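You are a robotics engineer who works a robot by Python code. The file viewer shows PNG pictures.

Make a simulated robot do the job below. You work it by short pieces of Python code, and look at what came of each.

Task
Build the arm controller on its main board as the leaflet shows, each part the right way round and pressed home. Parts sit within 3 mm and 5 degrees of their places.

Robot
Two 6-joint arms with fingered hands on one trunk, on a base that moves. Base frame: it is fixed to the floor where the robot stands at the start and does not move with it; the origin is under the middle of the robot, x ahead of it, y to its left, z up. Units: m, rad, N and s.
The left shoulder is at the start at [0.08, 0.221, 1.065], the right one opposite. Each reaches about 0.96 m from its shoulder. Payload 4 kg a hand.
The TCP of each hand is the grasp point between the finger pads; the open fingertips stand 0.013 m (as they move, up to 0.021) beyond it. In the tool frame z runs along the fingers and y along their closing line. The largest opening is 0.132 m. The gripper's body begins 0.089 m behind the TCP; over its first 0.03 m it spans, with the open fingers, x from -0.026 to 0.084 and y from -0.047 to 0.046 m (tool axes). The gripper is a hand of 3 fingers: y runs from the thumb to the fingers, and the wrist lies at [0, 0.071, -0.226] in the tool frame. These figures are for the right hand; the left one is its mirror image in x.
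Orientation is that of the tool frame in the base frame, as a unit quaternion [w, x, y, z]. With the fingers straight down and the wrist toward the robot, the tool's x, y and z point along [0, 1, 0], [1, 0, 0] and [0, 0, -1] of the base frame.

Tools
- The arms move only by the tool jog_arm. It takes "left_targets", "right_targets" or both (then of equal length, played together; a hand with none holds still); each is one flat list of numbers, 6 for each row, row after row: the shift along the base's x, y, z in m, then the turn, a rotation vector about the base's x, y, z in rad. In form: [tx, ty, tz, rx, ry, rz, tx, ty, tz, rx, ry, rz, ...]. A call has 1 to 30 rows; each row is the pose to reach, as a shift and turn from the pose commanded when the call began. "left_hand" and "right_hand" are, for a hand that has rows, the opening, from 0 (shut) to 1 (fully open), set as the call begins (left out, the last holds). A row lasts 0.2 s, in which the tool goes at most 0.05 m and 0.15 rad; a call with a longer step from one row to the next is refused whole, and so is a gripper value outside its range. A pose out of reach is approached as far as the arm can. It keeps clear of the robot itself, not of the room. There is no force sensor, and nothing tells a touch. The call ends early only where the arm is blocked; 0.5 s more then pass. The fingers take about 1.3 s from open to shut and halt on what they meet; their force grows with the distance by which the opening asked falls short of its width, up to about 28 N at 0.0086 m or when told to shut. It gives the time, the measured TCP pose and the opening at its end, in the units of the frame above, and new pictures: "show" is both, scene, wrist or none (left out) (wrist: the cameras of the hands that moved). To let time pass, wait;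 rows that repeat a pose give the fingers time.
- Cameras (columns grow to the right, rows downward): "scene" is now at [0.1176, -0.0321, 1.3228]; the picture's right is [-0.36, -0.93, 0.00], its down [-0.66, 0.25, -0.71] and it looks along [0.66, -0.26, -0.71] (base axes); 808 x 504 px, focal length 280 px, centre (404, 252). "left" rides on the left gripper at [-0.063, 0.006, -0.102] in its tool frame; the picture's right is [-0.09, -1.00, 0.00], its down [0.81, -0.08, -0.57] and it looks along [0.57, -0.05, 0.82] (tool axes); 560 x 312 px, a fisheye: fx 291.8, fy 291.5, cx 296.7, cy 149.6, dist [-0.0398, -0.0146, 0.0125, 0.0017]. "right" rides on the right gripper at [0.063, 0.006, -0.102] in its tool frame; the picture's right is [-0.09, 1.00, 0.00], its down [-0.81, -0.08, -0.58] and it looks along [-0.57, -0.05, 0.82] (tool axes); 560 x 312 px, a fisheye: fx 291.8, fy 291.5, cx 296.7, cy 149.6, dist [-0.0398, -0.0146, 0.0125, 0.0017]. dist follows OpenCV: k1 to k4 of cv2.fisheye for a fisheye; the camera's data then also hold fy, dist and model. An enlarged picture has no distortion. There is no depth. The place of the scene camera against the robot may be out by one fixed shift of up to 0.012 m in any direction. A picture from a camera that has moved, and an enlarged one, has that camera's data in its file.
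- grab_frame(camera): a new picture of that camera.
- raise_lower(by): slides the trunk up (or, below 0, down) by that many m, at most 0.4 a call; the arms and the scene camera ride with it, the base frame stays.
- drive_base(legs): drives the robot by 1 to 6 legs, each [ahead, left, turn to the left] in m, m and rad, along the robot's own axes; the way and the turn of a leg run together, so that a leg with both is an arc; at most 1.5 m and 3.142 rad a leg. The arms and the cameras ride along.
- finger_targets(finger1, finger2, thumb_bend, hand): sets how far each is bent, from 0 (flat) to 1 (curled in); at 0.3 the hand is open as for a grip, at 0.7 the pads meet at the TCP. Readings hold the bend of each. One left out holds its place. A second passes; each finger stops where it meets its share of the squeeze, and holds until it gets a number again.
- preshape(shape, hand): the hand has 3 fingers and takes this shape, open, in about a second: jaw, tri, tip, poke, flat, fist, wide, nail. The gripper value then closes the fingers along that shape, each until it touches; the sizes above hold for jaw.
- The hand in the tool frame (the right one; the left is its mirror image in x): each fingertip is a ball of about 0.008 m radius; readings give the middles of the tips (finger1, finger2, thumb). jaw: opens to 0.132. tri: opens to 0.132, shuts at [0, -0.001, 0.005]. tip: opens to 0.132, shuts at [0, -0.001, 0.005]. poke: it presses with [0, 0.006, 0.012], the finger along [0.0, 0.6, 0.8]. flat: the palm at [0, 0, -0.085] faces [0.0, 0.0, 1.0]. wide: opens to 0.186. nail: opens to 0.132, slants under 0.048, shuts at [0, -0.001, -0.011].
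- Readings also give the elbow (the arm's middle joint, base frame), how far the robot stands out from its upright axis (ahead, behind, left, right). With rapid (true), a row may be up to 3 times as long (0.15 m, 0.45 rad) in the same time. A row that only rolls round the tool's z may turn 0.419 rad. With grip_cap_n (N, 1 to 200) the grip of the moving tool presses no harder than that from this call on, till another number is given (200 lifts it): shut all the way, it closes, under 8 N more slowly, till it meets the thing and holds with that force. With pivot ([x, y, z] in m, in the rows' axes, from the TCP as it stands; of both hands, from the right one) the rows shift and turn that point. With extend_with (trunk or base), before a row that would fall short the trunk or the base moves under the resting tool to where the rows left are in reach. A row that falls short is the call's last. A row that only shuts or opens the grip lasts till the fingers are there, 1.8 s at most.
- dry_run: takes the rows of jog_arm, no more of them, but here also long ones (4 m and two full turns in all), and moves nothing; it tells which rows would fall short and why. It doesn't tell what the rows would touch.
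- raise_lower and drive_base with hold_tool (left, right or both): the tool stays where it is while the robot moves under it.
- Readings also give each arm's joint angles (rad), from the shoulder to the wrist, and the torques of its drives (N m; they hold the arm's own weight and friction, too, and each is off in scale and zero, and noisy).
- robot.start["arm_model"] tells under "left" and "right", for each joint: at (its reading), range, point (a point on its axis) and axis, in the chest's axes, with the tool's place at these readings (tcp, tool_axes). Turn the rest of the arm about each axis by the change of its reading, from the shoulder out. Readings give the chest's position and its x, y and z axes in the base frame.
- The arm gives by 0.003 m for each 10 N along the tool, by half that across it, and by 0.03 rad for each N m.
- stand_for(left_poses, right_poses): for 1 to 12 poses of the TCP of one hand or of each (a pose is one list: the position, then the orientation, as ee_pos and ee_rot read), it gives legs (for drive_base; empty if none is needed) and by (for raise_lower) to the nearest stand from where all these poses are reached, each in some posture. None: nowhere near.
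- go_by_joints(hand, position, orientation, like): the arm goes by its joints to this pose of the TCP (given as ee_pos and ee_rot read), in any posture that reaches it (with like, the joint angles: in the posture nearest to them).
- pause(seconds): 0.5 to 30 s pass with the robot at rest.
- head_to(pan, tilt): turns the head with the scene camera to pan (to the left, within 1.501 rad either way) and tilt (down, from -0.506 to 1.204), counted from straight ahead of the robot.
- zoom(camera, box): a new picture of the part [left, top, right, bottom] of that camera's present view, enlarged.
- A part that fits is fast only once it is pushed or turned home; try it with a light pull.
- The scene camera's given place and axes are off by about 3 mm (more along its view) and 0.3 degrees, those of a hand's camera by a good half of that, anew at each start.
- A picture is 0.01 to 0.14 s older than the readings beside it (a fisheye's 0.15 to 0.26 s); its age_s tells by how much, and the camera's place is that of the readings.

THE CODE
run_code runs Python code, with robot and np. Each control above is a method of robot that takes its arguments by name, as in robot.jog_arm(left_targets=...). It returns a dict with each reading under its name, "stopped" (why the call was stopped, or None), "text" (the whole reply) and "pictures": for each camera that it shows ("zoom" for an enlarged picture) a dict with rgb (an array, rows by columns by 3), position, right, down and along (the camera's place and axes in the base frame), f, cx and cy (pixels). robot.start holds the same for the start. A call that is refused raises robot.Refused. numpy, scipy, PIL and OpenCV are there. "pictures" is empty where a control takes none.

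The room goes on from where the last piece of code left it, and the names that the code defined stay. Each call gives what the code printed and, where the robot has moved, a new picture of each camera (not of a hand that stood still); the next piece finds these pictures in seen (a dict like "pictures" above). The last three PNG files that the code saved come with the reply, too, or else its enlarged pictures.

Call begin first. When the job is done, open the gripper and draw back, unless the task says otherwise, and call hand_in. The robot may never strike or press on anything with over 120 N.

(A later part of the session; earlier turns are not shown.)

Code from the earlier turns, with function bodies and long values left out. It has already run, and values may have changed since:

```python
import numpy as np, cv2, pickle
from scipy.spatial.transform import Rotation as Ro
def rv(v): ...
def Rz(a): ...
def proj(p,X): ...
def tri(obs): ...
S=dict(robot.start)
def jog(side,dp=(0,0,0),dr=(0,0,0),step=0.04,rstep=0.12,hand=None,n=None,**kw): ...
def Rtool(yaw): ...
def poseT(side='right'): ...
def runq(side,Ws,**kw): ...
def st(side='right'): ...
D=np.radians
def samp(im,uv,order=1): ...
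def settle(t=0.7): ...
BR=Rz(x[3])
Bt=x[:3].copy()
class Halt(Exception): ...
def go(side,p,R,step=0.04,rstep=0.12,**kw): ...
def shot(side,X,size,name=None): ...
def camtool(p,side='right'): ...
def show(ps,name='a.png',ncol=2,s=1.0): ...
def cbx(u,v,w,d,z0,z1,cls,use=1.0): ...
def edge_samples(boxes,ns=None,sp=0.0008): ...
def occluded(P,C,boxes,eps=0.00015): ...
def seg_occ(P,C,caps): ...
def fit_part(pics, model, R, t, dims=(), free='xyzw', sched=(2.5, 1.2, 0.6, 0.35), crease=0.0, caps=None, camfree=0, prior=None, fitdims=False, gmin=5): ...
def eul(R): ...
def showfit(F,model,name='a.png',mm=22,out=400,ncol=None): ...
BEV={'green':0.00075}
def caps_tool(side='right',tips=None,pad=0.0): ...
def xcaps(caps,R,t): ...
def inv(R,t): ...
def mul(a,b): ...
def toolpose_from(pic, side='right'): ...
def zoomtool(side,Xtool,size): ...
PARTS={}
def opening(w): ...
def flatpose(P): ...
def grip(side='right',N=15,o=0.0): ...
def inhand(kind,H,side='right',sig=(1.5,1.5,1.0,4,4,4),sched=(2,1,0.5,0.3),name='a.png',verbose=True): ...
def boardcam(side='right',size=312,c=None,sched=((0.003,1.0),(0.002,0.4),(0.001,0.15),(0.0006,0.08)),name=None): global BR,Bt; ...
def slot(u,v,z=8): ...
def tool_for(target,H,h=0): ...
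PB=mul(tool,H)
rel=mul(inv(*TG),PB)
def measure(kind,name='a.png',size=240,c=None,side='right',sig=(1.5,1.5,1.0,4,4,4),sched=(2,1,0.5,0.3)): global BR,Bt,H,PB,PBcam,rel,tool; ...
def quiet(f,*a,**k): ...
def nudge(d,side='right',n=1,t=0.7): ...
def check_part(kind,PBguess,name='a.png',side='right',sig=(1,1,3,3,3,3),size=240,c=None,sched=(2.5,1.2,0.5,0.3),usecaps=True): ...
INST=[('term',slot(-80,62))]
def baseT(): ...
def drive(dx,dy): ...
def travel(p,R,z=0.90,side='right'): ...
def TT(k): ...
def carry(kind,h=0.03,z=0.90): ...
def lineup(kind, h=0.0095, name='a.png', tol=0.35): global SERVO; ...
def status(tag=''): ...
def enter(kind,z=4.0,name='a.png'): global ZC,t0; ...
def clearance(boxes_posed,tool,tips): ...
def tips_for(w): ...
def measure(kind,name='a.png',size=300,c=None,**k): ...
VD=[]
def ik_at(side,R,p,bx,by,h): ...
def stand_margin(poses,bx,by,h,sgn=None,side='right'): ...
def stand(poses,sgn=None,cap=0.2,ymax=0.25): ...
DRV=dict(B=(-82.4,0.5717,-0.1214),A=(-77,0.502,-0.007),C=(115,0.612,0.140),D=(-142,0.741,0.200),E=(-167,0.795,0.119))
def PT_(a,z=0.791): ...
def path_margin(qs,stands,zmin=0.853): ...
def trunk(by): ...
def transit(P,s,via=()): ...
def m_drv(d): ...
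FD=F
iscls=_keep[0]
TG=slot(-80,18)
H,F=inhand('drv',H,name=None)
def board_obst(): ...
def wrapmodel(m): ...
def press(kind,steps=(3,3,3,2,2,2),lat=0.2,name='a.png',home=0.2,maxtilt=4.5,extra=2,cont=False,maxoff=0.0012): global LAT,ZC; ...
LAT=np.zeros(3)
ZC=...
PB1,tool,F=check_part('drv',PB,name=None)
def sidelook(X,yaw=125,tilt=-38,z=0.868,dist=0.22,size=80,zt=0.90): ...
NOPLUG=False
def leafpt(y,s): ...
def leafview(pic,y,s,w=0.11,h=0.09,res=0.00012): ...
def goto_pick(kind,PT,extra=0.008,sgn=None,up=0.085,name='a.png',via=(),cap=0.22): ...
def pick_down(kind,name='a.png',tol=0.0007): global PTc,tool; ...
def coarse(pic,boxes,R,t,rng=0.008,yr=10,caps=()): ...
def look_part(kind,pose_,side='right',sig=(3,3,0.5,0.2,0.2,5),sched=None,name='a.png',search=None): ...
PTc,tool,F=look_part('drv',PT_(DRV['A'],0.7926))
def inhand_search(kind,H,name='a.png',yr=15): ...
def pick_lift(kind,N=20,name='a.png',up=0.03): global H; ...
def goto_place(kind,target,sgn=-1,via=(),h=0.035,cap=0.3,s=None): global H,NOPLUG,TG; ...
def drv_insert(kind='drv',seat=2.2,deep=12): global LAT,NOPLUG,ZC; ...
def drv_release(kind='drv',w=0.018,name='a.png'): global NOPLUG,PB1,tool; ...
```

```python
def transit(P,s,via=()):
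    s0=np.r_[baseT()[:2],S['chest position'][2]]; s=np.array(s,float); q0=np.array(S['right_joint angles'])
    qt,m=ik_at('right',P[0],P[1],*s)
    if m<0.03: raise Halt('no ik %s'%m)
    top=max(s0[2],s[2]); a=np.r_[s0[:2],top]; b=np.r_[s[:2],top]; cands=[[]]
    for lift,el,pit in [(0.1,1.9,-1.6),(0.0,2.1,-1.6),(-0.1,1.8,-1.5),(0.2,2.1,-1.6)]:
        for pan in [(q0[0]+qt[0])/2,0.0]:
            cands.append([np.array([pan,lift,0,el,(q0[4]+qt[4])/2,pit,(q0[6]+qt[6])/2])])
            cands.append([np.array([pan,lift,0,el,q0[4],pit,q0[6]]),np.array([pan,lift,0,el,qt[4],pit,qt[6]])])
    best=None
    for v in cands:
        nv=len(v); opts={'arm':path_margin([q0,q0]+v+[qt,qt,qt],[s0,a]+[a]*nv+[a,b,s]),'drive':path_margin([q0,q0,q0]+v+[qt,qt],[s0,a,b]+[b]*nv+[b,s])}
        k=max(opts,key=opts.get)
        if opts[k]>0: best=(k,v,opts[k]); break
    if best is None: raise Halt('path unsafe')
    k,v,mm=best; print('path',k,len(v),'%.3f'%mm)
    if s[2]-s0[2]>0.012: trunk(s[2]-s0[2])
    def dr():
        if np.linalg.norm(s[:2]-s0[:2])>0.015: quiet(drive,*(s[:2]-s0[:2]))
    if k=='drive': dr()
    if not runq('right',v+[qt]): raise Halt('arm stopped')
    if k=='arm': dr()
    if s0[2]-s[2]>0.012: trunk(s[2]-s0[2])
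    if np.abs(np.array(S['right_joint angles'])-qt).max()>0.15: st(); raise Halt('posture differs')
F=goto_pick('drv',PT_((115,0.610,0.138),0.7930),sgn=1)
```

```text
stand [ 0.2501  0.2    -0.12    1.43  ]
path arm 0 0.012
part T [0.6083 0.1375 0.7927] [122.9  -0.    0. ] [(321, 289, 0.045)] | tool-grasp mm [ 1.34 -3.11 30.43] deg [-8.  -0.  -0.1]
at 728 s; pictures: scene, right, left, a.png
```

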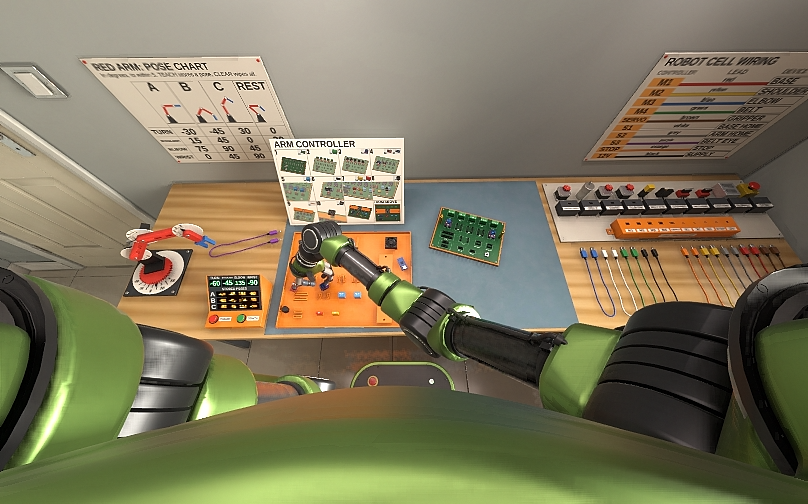

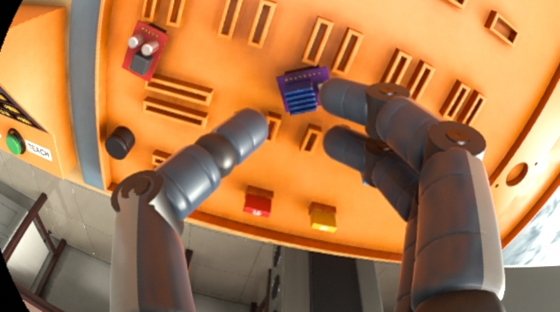

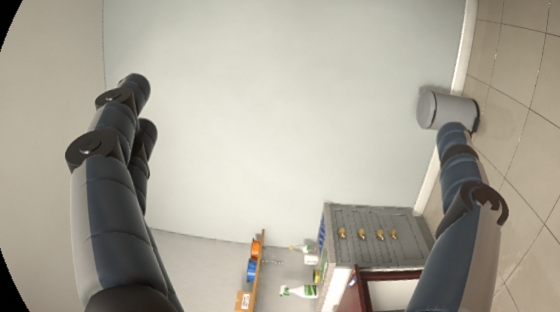

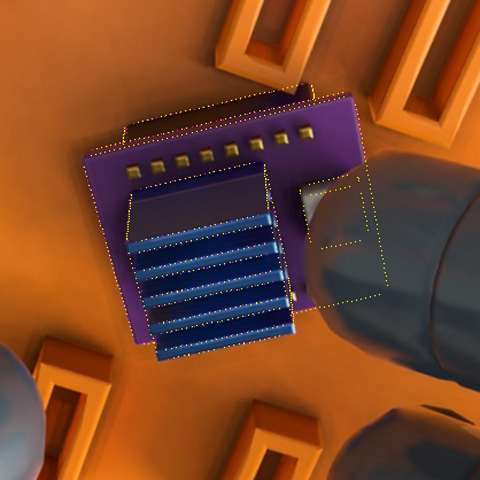

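```python
pick_down('drv',None); F=pick_lift('drv',N=6,name='c.png')
goto_place('drv',slot(40,18),sgn=1,cap=0.2); drv_insert(); drv_release(); INST.append(('drv',slot(40,18,10.6)))
```

```text
part T [0.6085 0.1364 0.7931] [122.8  -0.   -0. ] [(344, 287, 0.059)] | tool-grasp mm [-0.09 -1.18 14.23] deg [0.1 0.1 0. ]
part T [0.6095 0.1363 0.7934] [122.8  -0.   -0.1] [(327, 279, 0.065)] | tool-grasp mm [-0.21 -0.19 -0.16] deg [0.1 0.1 0.1]
in hand mm [-0.28  1.62 17.24] rot [ 2.5 -0.7 -2. ] [(260, 208, 0.061)] [[0.0112, 0.0098, 0.0048], [-0.0115, 0.0113, 0.0053], [-0.0001, -0.0145, 0.0041]]
stand [0.2  0.2  1.37] 0.19
path arm 0 0.016
clearance [(np.float64(14.7), 'term40', 6), (np.float64(7.6), 'term40', 6), (np.float64(4.0), 'term40', 6)]
aim [ 0.03 -0.19 11.43] ypr [-0.5 -0.4 -0.3]
enter seat [0.31 0.35 5.44] ypr [-0.8 -0.4 -0. ] tool [ 19.9 -39.6  30.2] H [-0.3  1.4 16.8] F [ 0.6  0.5 -1.4]
cmd 2.5 seat [0.16 0.11 2.44] ypr [-0.   0.2  0.3] tool [ 19.9 -40.   27.3] H [-0.4  1.5 16.8] F [ 1.  -0.4 -0.9]
cmd -0.5 seat [0.12 0.37 2.16] ypr [-0.3  0.2  0.3] tool [ 19.6 -39.7  26.2] H [-0.4  1.3 16. ] F [ 0.6 -1.4  1.8]
cmd -4.0 seat [0.13 0.35 2.09] ypr [-0.2  0.3  0.3] tool [ 19.5 -39.7  25.9] H [-0.4  1.2 15.8] F [ 1.7 -1.1  3.9]
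cmd -7.5 seat [0.16 0.41 2.  ] ypr [-0.4 -0.   0.3] tool [ 19.3 -39.7  25.6] H [-0.5  1.  15.6] F [-0.2 -0.5  8.3]
cmd -11.0 seat [0.16 0.38 2.06] ypr [-0.4 -0.2  0.3] tool [ 19.5 -39.7  25.3] H [-0.4  1.3 15.3] F [ 0.7 -1.2 12. ]
pull seat [0.06 0.25 2.44] ypr [-0.2  0.4  0.5] tool [ 20.  -39.7  27.4] H [-0.2  1.7 17. ] F [ 0.9  0.4 -3. ]
board: n 711 inl 700 res 0.011 shift mm [0.7 0.5 0.3] rot [-0.11  0.01 -0.06]
>> seat err [0.09 0.3  2.2 ] ypr [-0.34  0.21  0.49] [(337, 314, 0.053)] sd [0.03 0.09 0.24 0.18 0.41 0.15] | tool [ 18.48 -39.48  63.29]
at 773 s; pictures: scene, right, left, c.png, a.png
```

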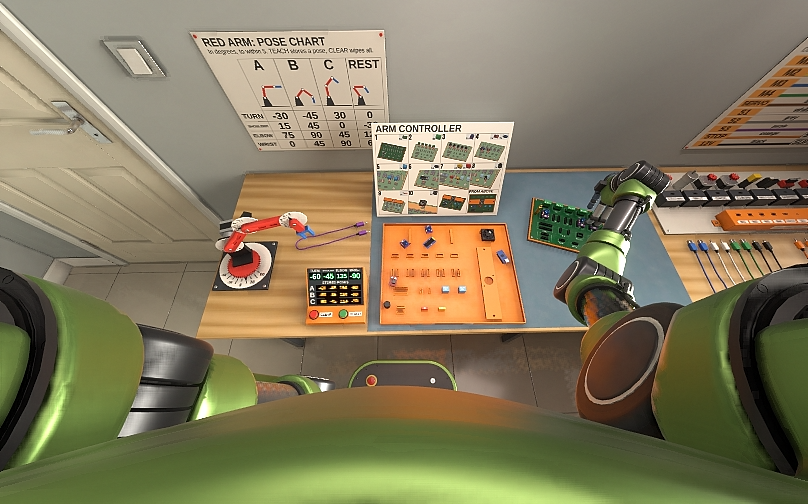

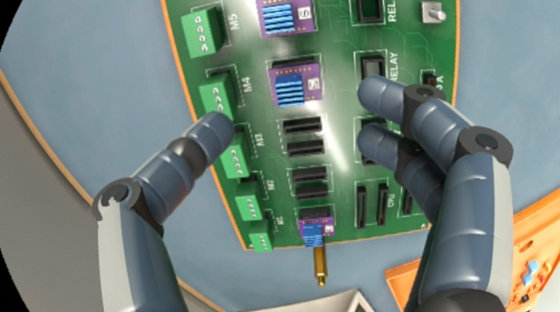

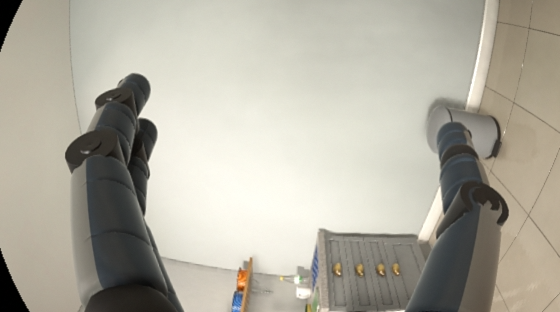

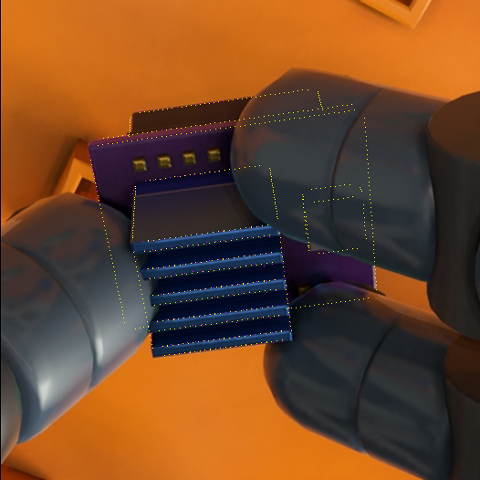

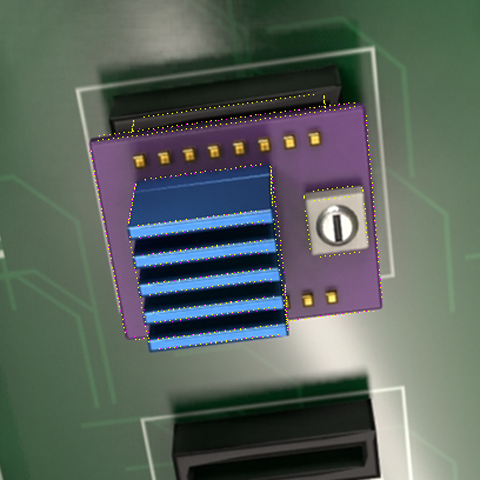

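```python
PARTS['drvx']=dict(PARTS['drv'],width=0.013,G=(Rtool(np.pi/2),np.array([0.003,-0.0005,0.0128+0.0047])))
Hx=inv(*PARTS['drvx']['G'])
for u in(-40,0):
    print([clearance(board_obst(),tool_for(slot(u,18),Hx,k),tips_for(0.018)) for k in(0.015,0.005,0.002)],stand([mul((BR,Bt),tool_for(slot(u,18),Hx,k)) for k in(0,0.04,0.08)],-1))
F=goto_pick('drvx',PT_((-142,0.738,0.198),0.7930),sgn=1)
```

```text
[(np.float64(11.8), 'drv-80', 3), (np.float64(5.2), 'drv-80', 3), (np.float64(3.3), 'drv-80', 3)] [0.2271 0.2    0.2    1.31  ]
[(np.float64(10.3), 'drv40', 6), (np.float64(3.4), 'drv40', 6), (np.float64(1.4), 'drv40', 6)] [0.2072 0.2    0.2    1.31  ]
stand [0.228 0.2   0.04  1.37 ]
path arm 2 0.004
part T [0.737  0.197  0.7933] [-137.     0.1   -0.3] [(328, 300, 0.055)] | tool-grasp mm [-4.63 -0.94 29.43] deg [-4.7 -0.1  0.3]
at 789 s; pictures: scene, right, left, a.png
```

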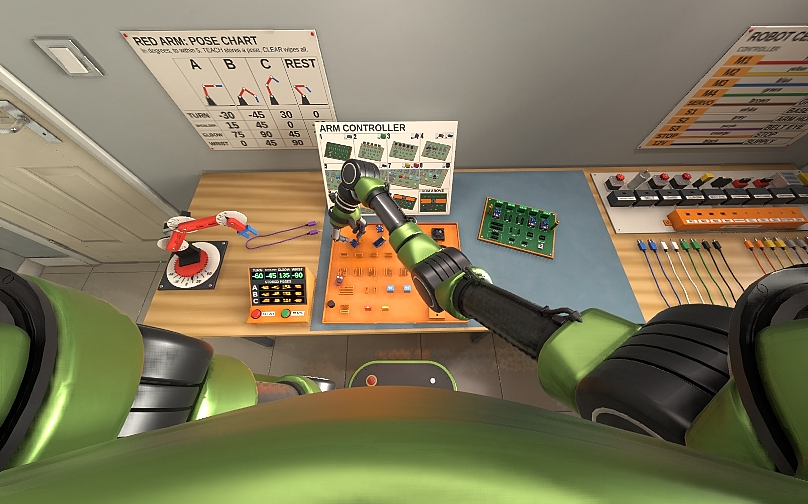

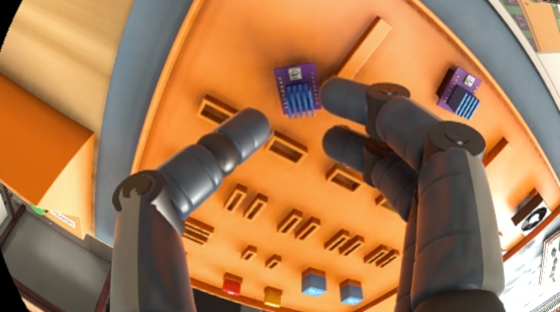

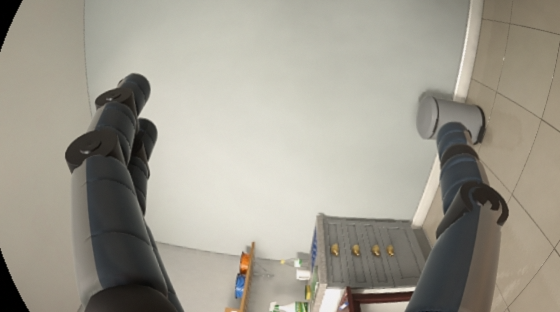

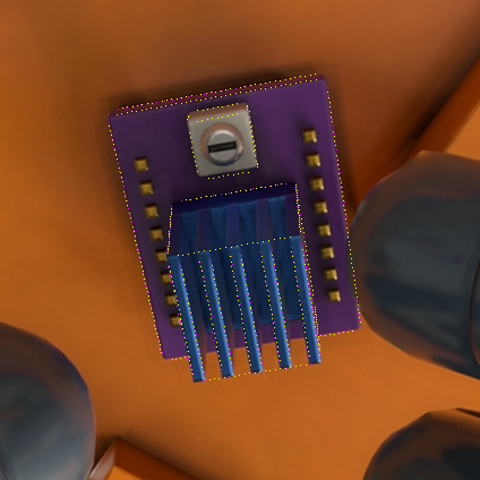

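```python
pick_down('drvx',None); F=pick_lift('drvx',N=6)
```

```text
part T [0.7363 0.1978 0.7937] [-136.9    0.1   -0.3] [(331, 241, 0.057)] | tool-grasp mm [ 0.48 -0.48 14.91] deg [-0.4 -0.3  0.2]
part T [0.7375 0.1967 0.7933] [-137.     0.1   -0.1] [(332, 280, 0.081)] | tool-grasp mm [ 0.37  0.21 -0.61] deg [0.1 0.2 0.1]
in hand mm [ 3.29  0.7  17.13] rot [ 3.3 -1.8 -7.8] [(268, 151, 0.064)] [[0.0115, 0.012, 0.0057], [-0.012, 0.01, 0.005], [-0.0001, -0.012, 0.003]]
at 798 s; pictures: scene, right, a.png
```

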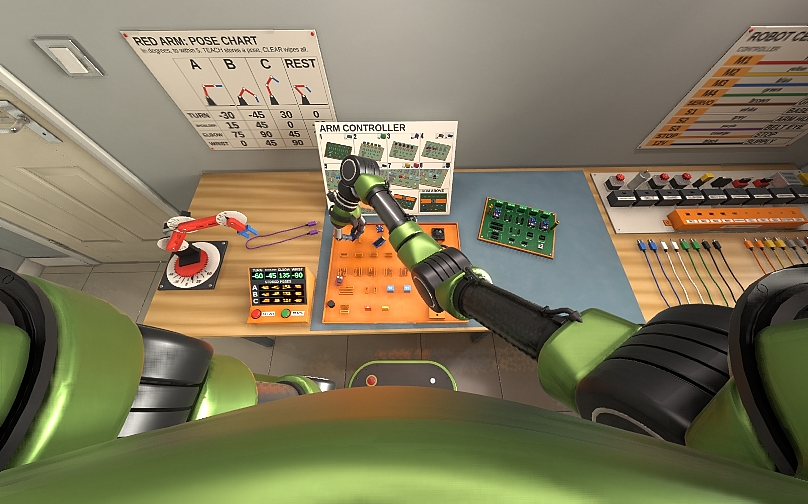

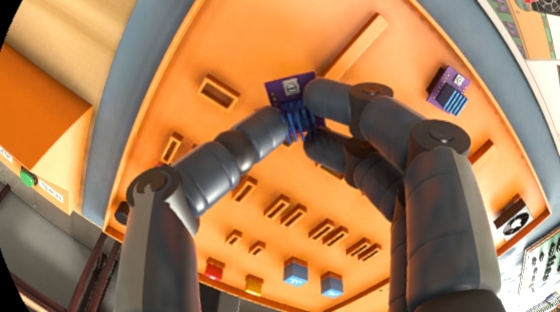

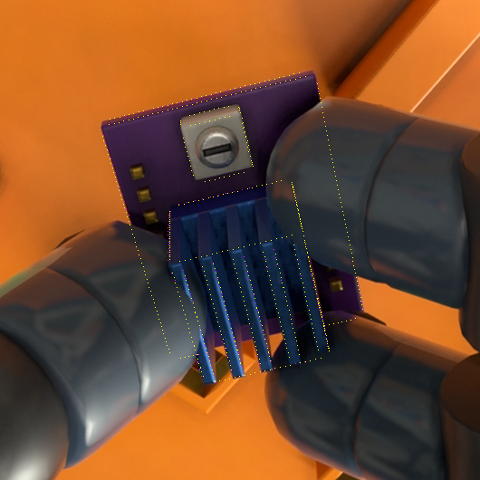

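```python
_es=edge_samples
def edge_samples(boxes,ns=None,sp=0.0008):
    P=[];T=[];N1=[];N2=[];B=[];ns_=[];k=0; I=np.eye(3)
    for bi,(lo,hi,cls,use) in enumerate(boxes):
        for a in range(3):
            b,c=(a+1)%3,(a+2)%3; L=hi[a]-lo[a]
            for sb in(0,1):
                for sc in(0,1):
                    n=ns[k] if ns is not None else (0 if use<=0 else (int(max(0,L-0.002)/sp)+1 if L>0.0024 else (4 if (cls=='fin' and L>0.0008) else 0))); ns_.append(n); k+=1
                    if n==0: continue
                    m=min(0.001,L*0.45)
                    p=np.zeros((n,3)); p[:,a]=np.linspace(lo[a]+m,hi[a]-m,n); p[:,b]=hi[b] if sb else lo[b]; p[:,c]=hi[c] if sc else lo[c]
                    P.append(p);T.append(np.tile(I[a],(n,1)));N1.append(np.tile(I[b]*(2*sb-1),(n,1)));N2.append(np.tile(I[c]*(2*sc-1),(n,1)));B.append(np.full(n,bi))
    return [np.concatenate(x) for x in(P,T,N1,N2,B)]+[ns_]
_m_drv=m_drv
def m_drv2(d):
    L=_m_drv(d); L[4]=cbx(0,d[11],d[12],d[12],d[9],d[13],'silver',1.0); return L
m_drv2.discs=_m_drv.discs; BEV['silver']=0.0003
Fq=fit_part(VD,m_drv2,FD['R'],FD['t'],dims=PARTS['drv']['dims']+[-9.5,6,4.6],fitdims=[11,12,13],camfree=0.5,sched=(0.9,0.6,0.4,0.3)); print(Fq['dims'][11:],Fq['sd'].round(2),Fq['stat'])
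for k in('drv','drvx'): PARTS[k]['model']=wrapmodel(m_drv2); PARTS[k]['dims']=list(Fq['dims'])
H,F=inhand('drvx',H,name=None)
goto_place('drvx',slot(0,18),sgn=-1,cap=0.2); measure('drvx')
```

```text
[-10.1556   5.9688   3.9535] [0.25 0.26 0.27 0.06 0.09 0.12 0.2 ] [(409, 375, 0.05), (401, 387, 0.091), (410, 384, 0.036), (432, 398, 0.044)]
in hand mm [ 3.34  0.7  17.16] rot(tool axes) [ 3.32 -0.95 -7.79] sd [0.12 0.05 0.28 0.25 0.36 0.23] [(327, 187, 0.04)]
stand [0.2  0.04 1.4 ] 0.19
path arm 1 0.010
clearance [(np.float64(13.6), 'drv40', 6), (np.float64(6.1), 'drv40', 6), (np.float64(2.4), 'drv40', 6)]
board: n 395 inl 391 res 0.006 shift mm [-0.3 -0.5 -0.6] rot [ 0.01 -0.05  0.05]
in hand mm [ 3.45  0.71 17.88] rot(tool axes) [  2.65   0.79 -10.88] sd [0.13 0.06 0.27 0.25 0.32 0.24] [(328, 246, 0.03)]
>> seat err (v,-u,z) mm [ 0.06  0.89 34.85] plug tip [0.02 0.88] yaw,pitch,roll [ 0.38  0.36 -0.05] | tool z 60.69
at 809 s; pictures: scene, right, left, a.png
```

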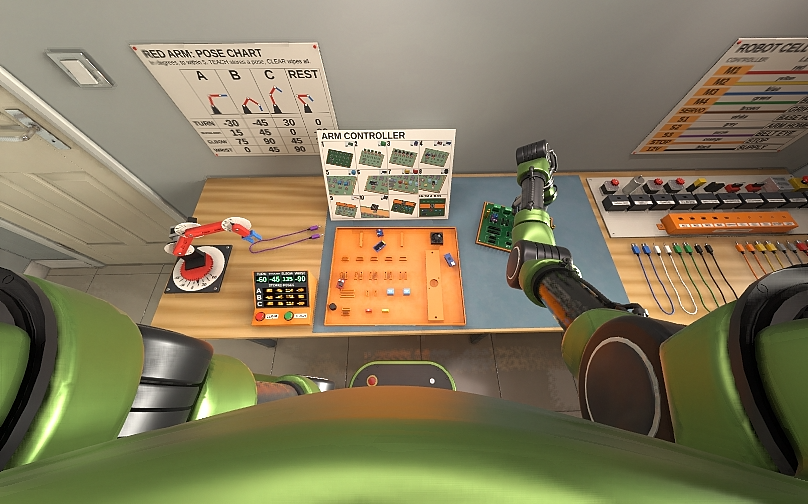

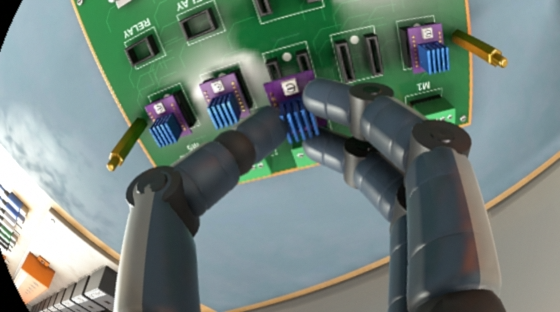

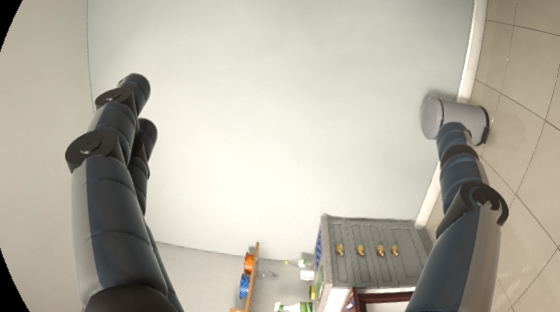

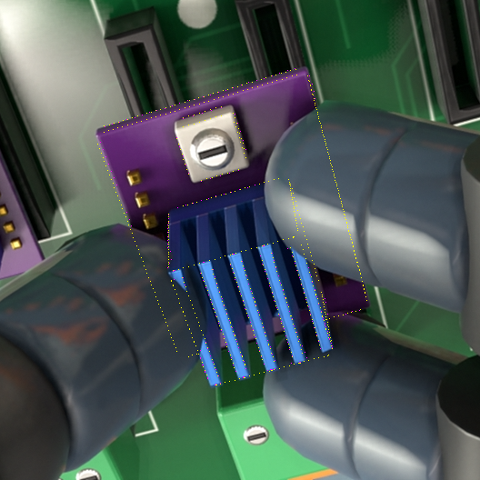

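```python
def drv_release(kind='drv',w=0.018,name='a.png',back=1.0):
    global PB1,tool,NOPLUG
    jog('right',hand=opening(w)); settle(0.5); nudge(tool[0][:,1]*[1,1,0]*back+[0,0,8],n=2); nudge((0,0,30),n=2); jog('right',hand=0.4); settle()
    PB1,tool,F=check_part(kind,PB,name=name); NOPLUG=False
drv_insert('drvx'); drv_release('drvx',w=0.0165); INST.append(('drv',slot(0,18,10.6)))
```

```text
aim [-0.21 -0.1  11.33] ypr [-0.   0.1  0. ]
enter seat [ 0.07 -0.16  5.21] ypr [-0.  -0.6  0.2] tool [20.8 -2.4 31.2] H [ 3.3  0.8 18. ] F [-0.3 -0.1  0.8]
cmd 2.5 seat [ 0.21 -0.21  1.83] ypr [0.  0.1 0.1] tool [21.  -2.5 27.7] H [ 3.4  0.8 17.9] F [ 0.3 -0.8  0.1]
cmd -0.5 seat [ 0.55 -0.24  1.72] ypr [-0.   0.5 -0.2] tool [21.3 -2.2 27. ] H [ 3.3  0.5 17.3] F [-0.1 -2.6  4. ]
cmd -4.0 seat [ 0.58 -0.28  1.74] ypr [-0.2  0.5 -0.4] tool [21.6 -1.9 26.5] H [ 3.4  0.2 16.8] F [-2.1 -2.8  8.7]
cmd -7.5 seat [ 0.56 -0.3   1.67] ypr [-0.4  0.9 -0.5] tool [21.7 -1.2 26. ] H [ 3.5 -0.5 16.3] F [-4.  -1.8 13.2]
cmd -11.0 seat [ 0.54 -0.28  1.76] ypr [-0.1  0.7 -0.3] tool [21.9 -0.8 25.2] H [ 3.6 -0.9 15.4] F [-6.6 -2.7 18.9]
pull seat [0.16 0.21 4.91] ypr [ 0.2 -3.9 11.2] tool [21.5 -2.2 28.5] H [ 3.8  1.  15.6] F [ 0.7  0.1 -3.3]
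Traceback (most recent call last):
  File "code103", line 6, in <module>
    drv_insert('drvx'); drv_release('drvx',w=0.0165); INST.append(('drv',slot(0,18,10.6)))
    ~~~~~~~~~~^^^^^^^^
  File "code97", line 18, in drv_insert
    if rel[1][2]*1e3>z+0.8: raise Halt('came up')
                            ^^^^^^^^^^^^^^^^^^^^^
Halt: came up
at 823 s; pictures: scene, right, a.png
```

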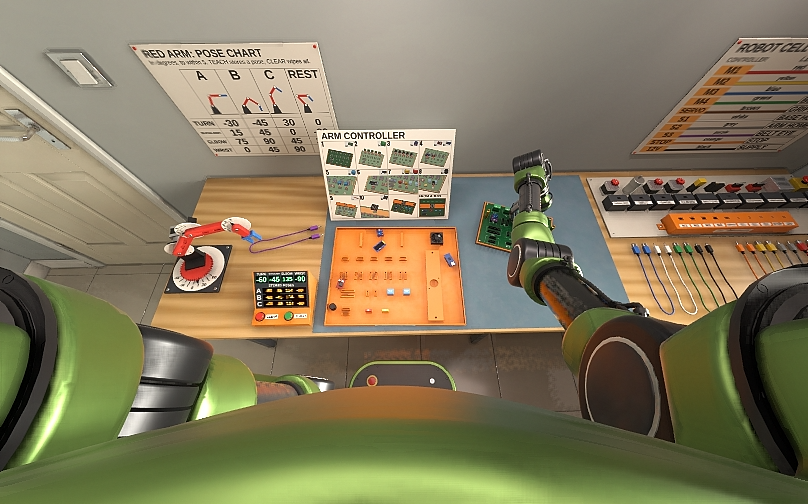

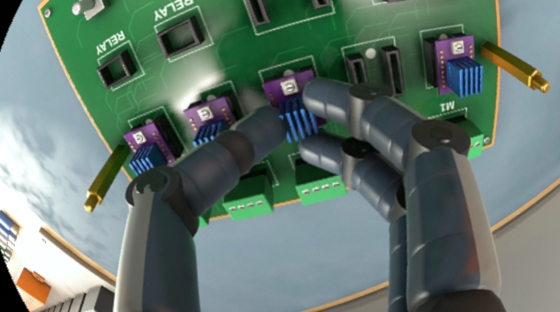

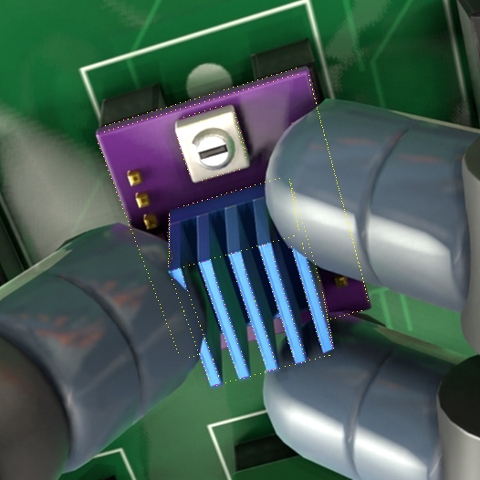

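```python
H=(rv(D(np.array([2.6,0.8,-10.9])))@PARTS['drvx']['G'][0].T,np.array([0.0034,0.0008,0.0183]))
measure('drvx',sched=(1.0,0.6,0.4,0.3)); status()
```

```text
board: n 359 inl 356 res 0.007 shift mm [-0.4 -0.7  0.4] rot [-0.08  0.13 -0.01]
in hand mm [ 3.5   0.45 18.5 ] rot(tool axes) [  2.9    1.1  -10.87] sd [0.14 0.06 0.29 0.27 0.3  0.25] [(331, 244, 0.046)]
>> seat err (v,-u,z) mm [ 0.46 -0.23  1.99] plug tip [ 0.43 -0.25] yaw,pitch,roll [-0.13  0.28 -0.12] | tool z 28.48
 seat [ 0.46 -0.23  1.99] ypr [-0.1  0.3 -0.1] tool [21.5 -2.2 28.5] H [ 3.5  0.4 18.5] F [ 0.7  0.1 -3.3]
at 823 s; pictures: a.png
```

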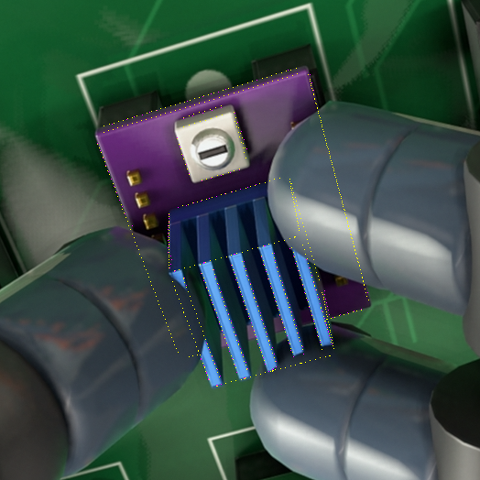

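```python
def measure(kind,name='a.png',size=300,c=None,side='right',sig=(1.5,1.5,1.0,4,4,4),sched=None):
    global H,tool,PB,rel,PBcam
    P=PARTS[kind]; sched=sched or P.get('sched',(1.2,0.8,0.5,0.3))
    if c is None: c=TG[1]*[0.6,1,0]+np.array([0,-0.02,0])
    pb,_=boardcam(side,size,c,name='b.png' if name=='both' else None); PBcam=pb; tool=toolpose_from(pb,side)
    pic=camtool(zoomtool(side,H[1]+H[0][:,2]*P['mid'],P['size']),side); starts=[H]
    if NOPLUG: starts.append(mul(inv(*tool),PB))
    Fs=[fit_part([pic],P['model'],h[0],h[1],dims=P['dims'],free='xyzabw',sched=sched,caps=[caps_tool(side,pad=0.0005)],prior=(h[0],h[1],np.array(sig,float)),crease=P.get('crease',0)) for h in starts]
    F=max(Fs,key=lambda F:F['stat'][0][1]); H=(F['R'],F['t']); globals()['FM']=F
    if name: showfit(F,P['model'],'a.png',mm=P.get('mm',24),out=480)
    PB=mul(tool,H); rel=mul(inv(*TG),PB)
    print('in hand',(H[1]*1e3).round(2),np.degrees(Ro.from_matrix(F['R']@P['G'][0]).as_rotvec()).round(1),'sd',F['sd'].round(2),F['stat'],'>> seat',(rel[1]*1e3).round(2),'ypr',eul(rel[0]).round(2))
    return rel
nudge((0,0,-4.0)); drv_release('drvx',w=0.0165,name='b.png'); INST.append(('drv',slot(0,18,10.6)))
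F=goto_pick('drvx',PT_((-167,0.792,0.117),0.7932),sgn=1)
```

```text
board: n 436 inl 424 res 0.006 shift mm [-0.5  0.1  0.3] rot [-0.02 -0.09  0.15]
>> seat err [ 0.4  -0.06  1.93] ypr [0.09 0.28 0.53] [(399, 378, 0.053)] sd [0.09 0.03 0.23 0.14 0.23 0.12] | tool [21.99 -0.91 64.35]
stand [0.242 0.2   0.04  1.4  ]
path arm 1 0.010
part T [0.7922 0.1166 0.7931] [-166.    -0.     0.1] [(363, 329, 0.053)] | tool-grasp mm [ 0.17 -2.66 29.57] deg [-0.9  0.1 -0.2]
at 844 s; pictures: scene, right, b.png, a.png
```

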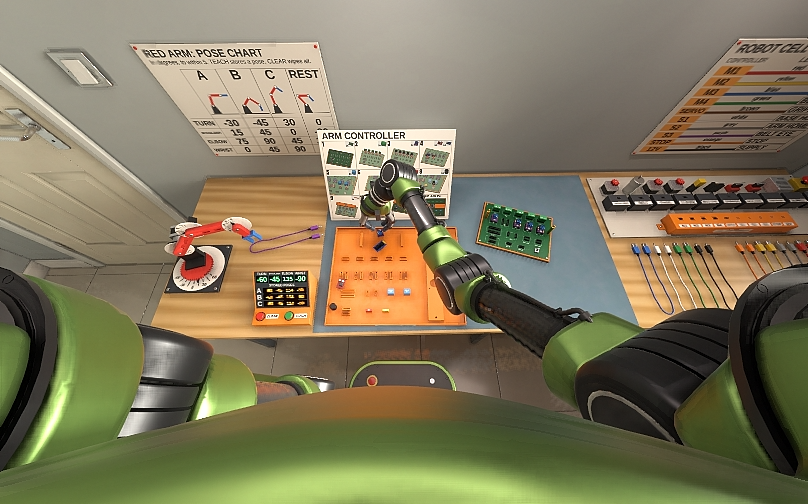

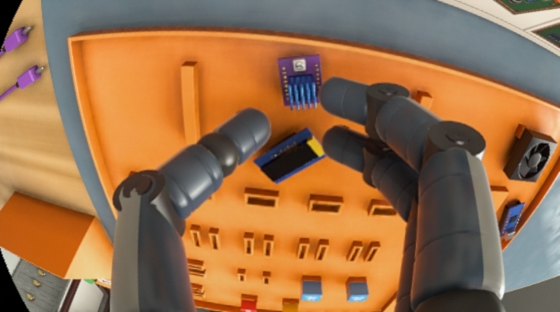

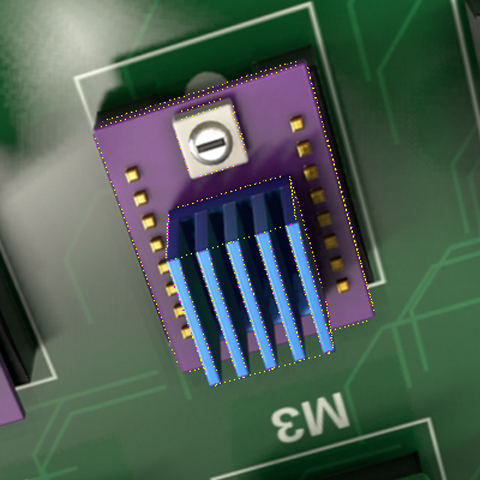

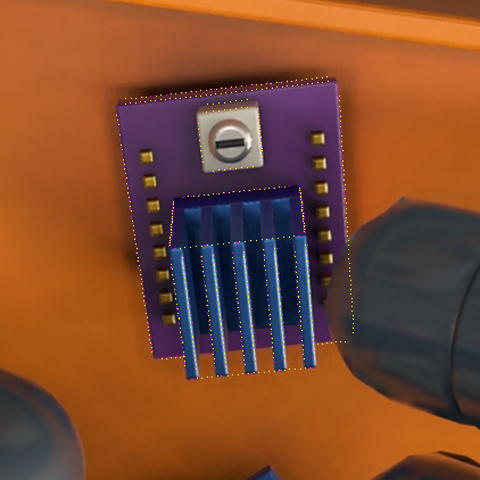

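```python
pick_down('drvx',None); F=pick_lift('drvx',N=6,name='c.png')
goto_place('drvx',slot(-40,18),sgn=-1,cap=0.2); drv_insert('drvx'); drv_release('drvx',w=0.0165,back=0.3); INST.append(('drv',slot(-40,18,10.6)))
```

```text
part T [0.7924 0.1156 0.7938] [-165.9    0.     0.2] [(381, 322, 0.066)] | tool-grasp mm [-0.14  0.25 15.14] deg [-0.5  0.  -0.2]
part T [0.7922 0.1157 0.7936] [-166.    -0.1    0.2] [(380, 302, 0.057)] | tool-grasp mm [-0.09  0.04 -1.35] deg [ 0.1  0.  -0.2]
part T [0.7926 0.1169 0.7931] [-166.    -0.     0.2] [(380, 298, 0.063)] | tool-grasp mm [ 0.11  0.19 -0.26] deg [ 0.   0.  -0.3]
in hand mm [ 3.17  0.94 16.96] rot [3.4 0.2 1.8] [(326, 212, 0.03)] [[0.0124, 0.013, 0.0045], [-0.0117, 0.0125, 0.0054], [0.0002, -0.0117, 0.0038]]
stand [0.2  0.04 1.4 ] 0.24
path arm 1 0.012
clearance [(np.float64(14.0), 'drv0', 6), (np.float64(6.7), 'drv0', 6), (np.float64(3.1), 'drv0', 6)]
aim [ 0.24 -0.01 11.35] ypr [-0.1 -0.2  0.3]
enter seat [-0.02 -0.14  4.98] ypr [ 0.  -0.5  0.2] tool [20.8 38.4 31.1] H [ 3.2  1.3 18.1] F [ 0.6 -0.5 -0.5]
cmd 2.5 seat [-0.16  0.28  2.92] ypr [ 0.  -0.6 -0.5] tool [20.7 39.1 28.6] H [ 3.2  1.  17.7] F [ 0.7 -0.8  0.3]
cmd -0.5 seat [ 0.25 -0.02  2.5 ] ypr [0.2 0.3 0.3] tool [21.2 38.6 27.3] H [ 3.3  1.2 16.8] F [-0.3 -2.2  2.8]
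cmd -4.0 seat [ 0.3  -0.    2.39] ypr [0.2 0.5 0.3] tool [21.4 38.9 26.3] H [ 3.4  0.9 15.8] F [-2.7 -2.8  8.9]
cmd -7.5 seat [0.29 0.   2.46] ypr [0.1 0.4 0.3] tool [21.4 39.2 25.9] H [ 3.4  0.6 15.3] F [-2.5 -3.4 12.4]
cmd -11.0 seat [ 0.5  -0.18  1.87] ypr [-0.2  0.6 -0.3] tool [21.4 40.  25.4] H [ 3.2 -0.3 15.4] F [-4.  -3.6 17.7]
pull seat [ 0.28 -0.16  2.48] ypr [-0.4  0.2 -0.2] tool [20.8 38.9 28.3] H [ 2.8  0.8 17.8] F [ 4.  -1.6 -4.9]
board: n 461 inl 455 res 0.009 shift mm [ 0.2 -0.1  0.7] rot [-0.04  0.04 -0.01]
>> seat err [ 0.35 -0.03  2.29] ypr [0.01 0.05 0.4 ] [(399, 377, 0.045)] sd [0.09 0.02 0.22 0.13 0.21 0.11] | tool [20.59 38.44 64.91]
at 889 s; pictures: scene, right, c.png, a.png
```

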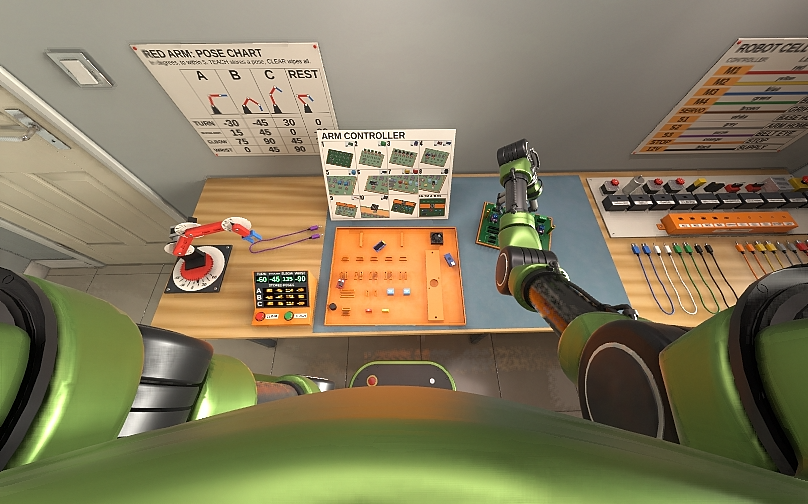

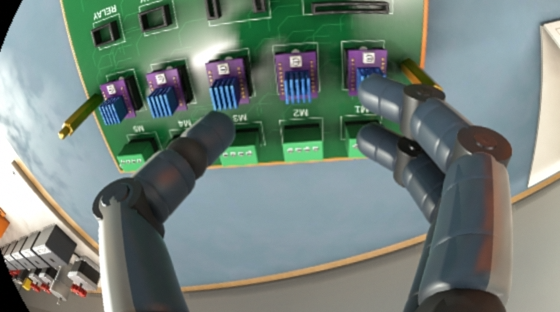

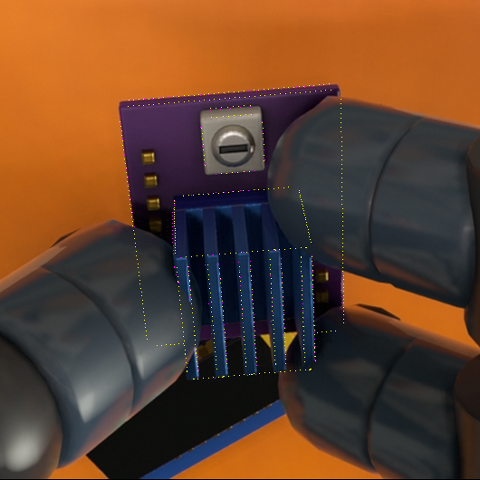

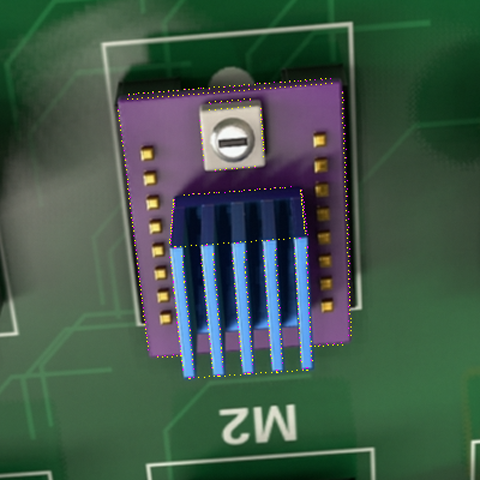

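```python
def survey(X,L,size,zt=0.90):
    V=[]; first=True
    for y,z_,o in L:
        R=Rtool(D(y)); p=np.array(X,float)+o*R[:,0]; p[2]=z_
        try:
            if first: travel(p,R,z=zt)
            else: go('right',p,R)
            first=False; settle(); V.append(shot('right',X,size))
        except Halt as e: print(y,e)
    return V
jog('right',hand=1.0); p,R=poseT(); go('right',[p[0],p[1],0.90],R); go('right',[0.76,-0.25,0.90],Rtool(D(130)))
VN=survey([0.693,-0.117,0.794],[(100,0.855,0.03),(125,0.86,0.07),(150,0.855,0.0),(155,0.855,0.06)],135)
show(VN,'a.png',2,0.9); VN0=VN
VK=survey([0.609,0.237,0.797],[(150,0.86,0.02),(175,0.86,0.07),(200,0.86,0.02),(215,0.86,0.06)],110)
show(VK,'b.png',2,0.9)
```

```text
at 914 s; pictures: scene, right, a.png, b.png
```

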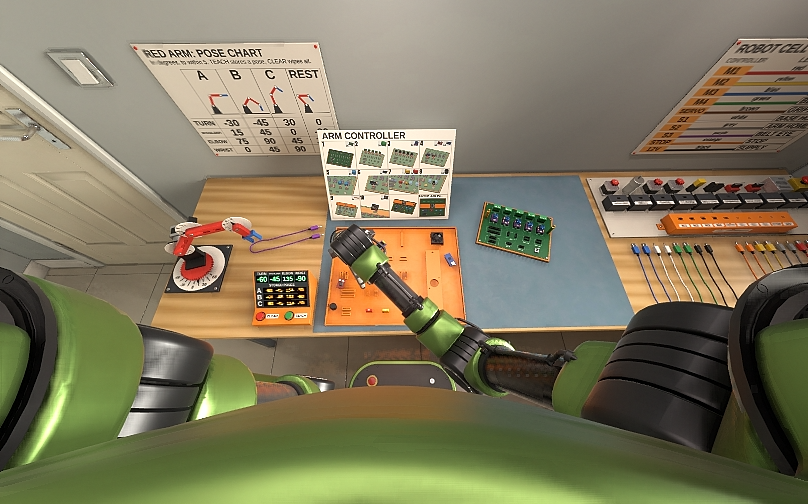

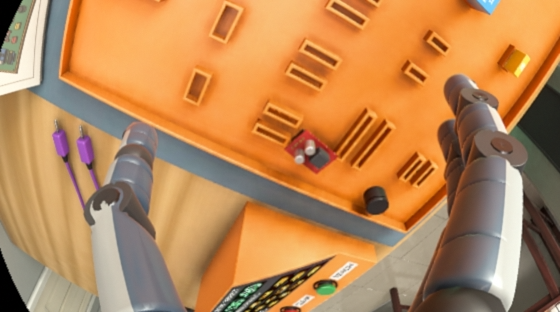

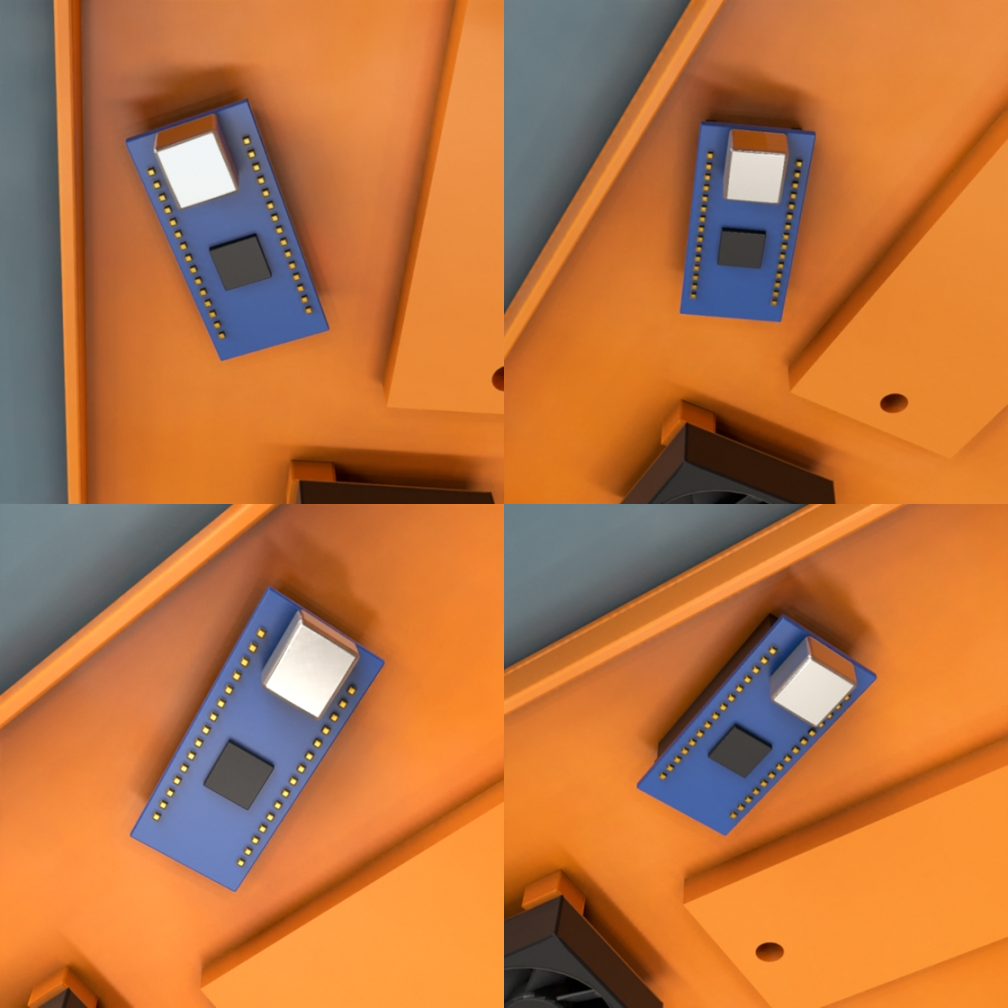

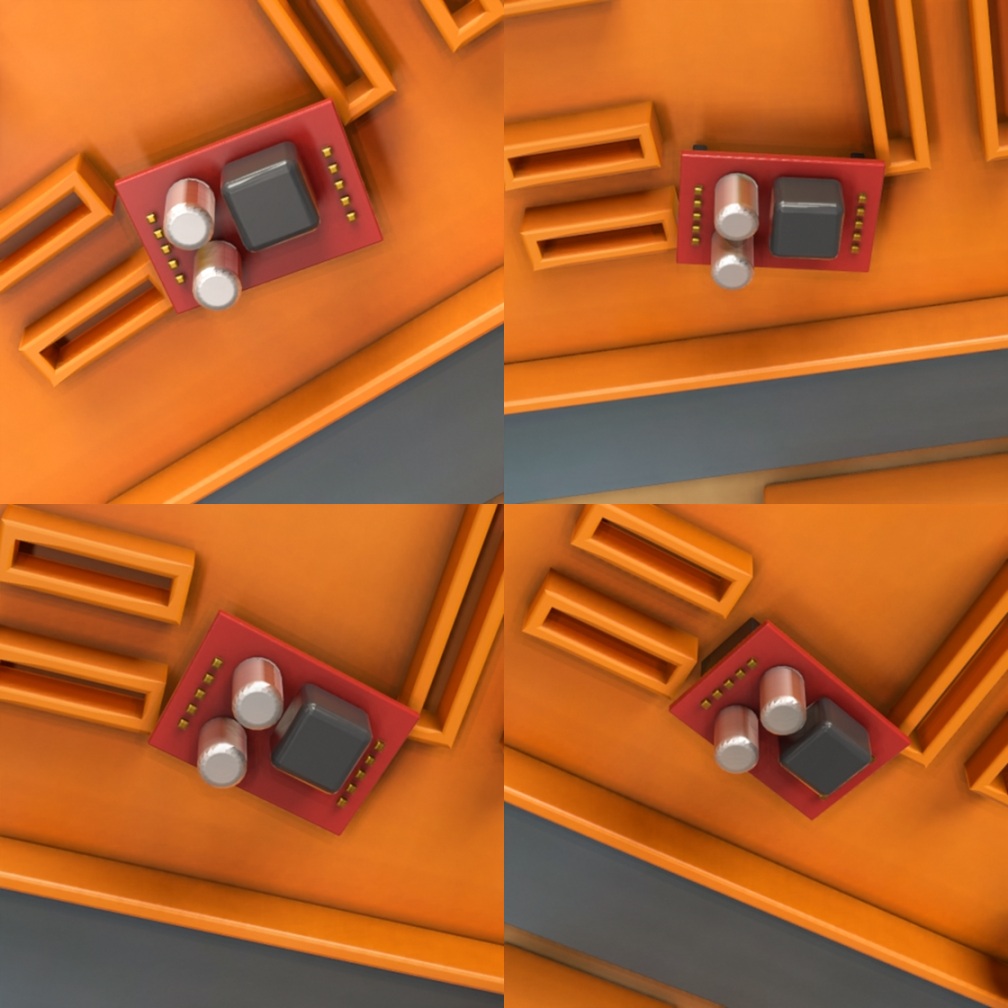

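```python
def t4(V,s,*uv): return tri([(p,a[0]/s,a[1]/s) for p,a in zip(V,uv) if a is not None])[0]
A_=t4(VN,.9,(126,140),(197,127),(271,84),(277,112));B_=t4(VN,.9,(248,101),(310,133),(384,159),(373,173));C_=t4(VN,.9,(329,328),(278,321),(236,387),(221,331));D_=t4(VN,.9,(222,360),(176,313),(130,330),(133,282))
def frame(c,uvec): return Rz(np.arctan2(uvec[1],uvec[0])+np.pi/2),np.array(c)
def uvz(fr,X): q=(np.atleast_2d(X)-fr[1])@fr[0]*1e3; return np.stack([-q[:,1],q[:,0],q[:,2]],1).round(1)
FN=frame((A_+B_+C_+D_)/4,C_+D_-A_-B_); print(FN[1],eul(FN[0])); print(uvz(FN,[A_,B_,C_,D_]))
print('usb',uvz(FN,[t4(VN,.9,*z) for z in zip([(156,148),(214,131),(237,190),(182,209)],[(225,149),(283,152),(277,203),(222,200)],[(298,118),(355,153),(320,214),(262,180)],[(306,150),(351,180),(313,223),(268,193)])]))
print('chip',uvz(FN,[t4(VN,.9,a,None,b,None) for a,b in zip([(210,248),(256,234),(272,276),(227,291)],[(231,238),(273,263),(248,306),(204,280)])]))
print('pins',uvz(FN,[t4(VN,.9,(152,172),(206,155),(261,129),(268,147)),t4(VN,.9,(222,335),(189,296),(157,313),(159,273)),t4(VN,.9,(246,141),(295,163),(351,187),None),t4(VN,.9,(309,311),(270,303),(240,359),(230,312))]))
Q=[t4(VK,.9,*z) for z in zip([(116,183),(331,101),(383,240),(178,314)],[(177,154),(381,162),(366,271),(173,263)],[(220,107),(419,211),(339,331),(148,240)],[(263,119),(405,240),(309,316),(165,201)])]
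FK=frame(np.mean(Q,0),Q[0]+Q[3]-Q[1]-Q[2]); print(FK[1],eul(FK[0])); print(uvz(FK,Q))
print('ind',uvz(FK,[t4(VK,.9,a,b,c,None) for a,b,c in zip([(222,183),(297,155),(318,226),(246,253)],[(269,202),(338,203),(335,258),(267,257)],[(302,207),(368,238),(337,291),(272,260)])]))
print('caps',uvz(FK,[t4(VK,.9,(188,228),(234,222),(256,204),(279,213)),t4(VK,.9,(218,289),(229,272),(221,263),(232,251))]))
print('pins',uvz(FK,[t4(VK,.9,(152,218),(194,191),(217,159),(248,159)),t4(VK,.9,(180,279),(191,241),(184,220),(202,200)),t4(VK,.9,(327,152),(359,197),(379,242),None),t4(VK,.9,(351,216),(353,249),(343,298),None)]))
print('holders',t4(VK,.9,(396,88),(426,165),(452,243),None),t4(VK,.9,(113,213),(158,167),(181,119),(220,112)))
```

```text
[ 0.6909 -0.1187  0.7936] [113.8926   0.       0.    ]
[[-24.1 -11.    0.3]
 [-24.   11.   -0.1]
 [ 24.1  11.   -0.2]
 [ 24.  -11.    0. ]]
usb [[-23.5  -5.3   6.7]
 [-23.6   5.1   6.9]
 [-12.9   5.3   7.9]
 [-12.5  -5.1   7.2]]
chip [[-0.8 -4.   1.1]
 [-0.4  4.6  0.2]
 [ 8.3  4.7  1.2]
 [ 8.1 -4.2  1.5]]
pins [[-17.9  -8.7   1.2]
 [ 17.9  -8.7   1.3]
 [-18.    8.7   0.7]
 [ 18.1   8.6   1.2]]
[0.6055 0.2321 0.7968] [76.516  0.     0.   ]
[[ 15.8 -11.    0.1]
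 [-15.8 -10.8  -0. ]
 [-15.9  10.8   0.2]
 [ 15.9  11.   -0.3]]
ind [[ 1.2 -7.2  6.3]
 [-9.4 -6.9  5.4]
 [-9.1  1.4  8.6]
 [ 1.3  1.3  9.1]]
caps [[ 6.9 -4.9  9.3]
 [ 6.9  5.1  9. ]]
pins [[ 13.   -4.8   1.2]
 [ 13.    5.2   1.4]
 [-13.   -4.6   0.4]
 [-13.    5.2   1.2]]
holders [0.5803 0.2305 0.7916] [0.6228 0.2225 0.7924]
at 914 s; pictures: none, as the robot has not moved
```

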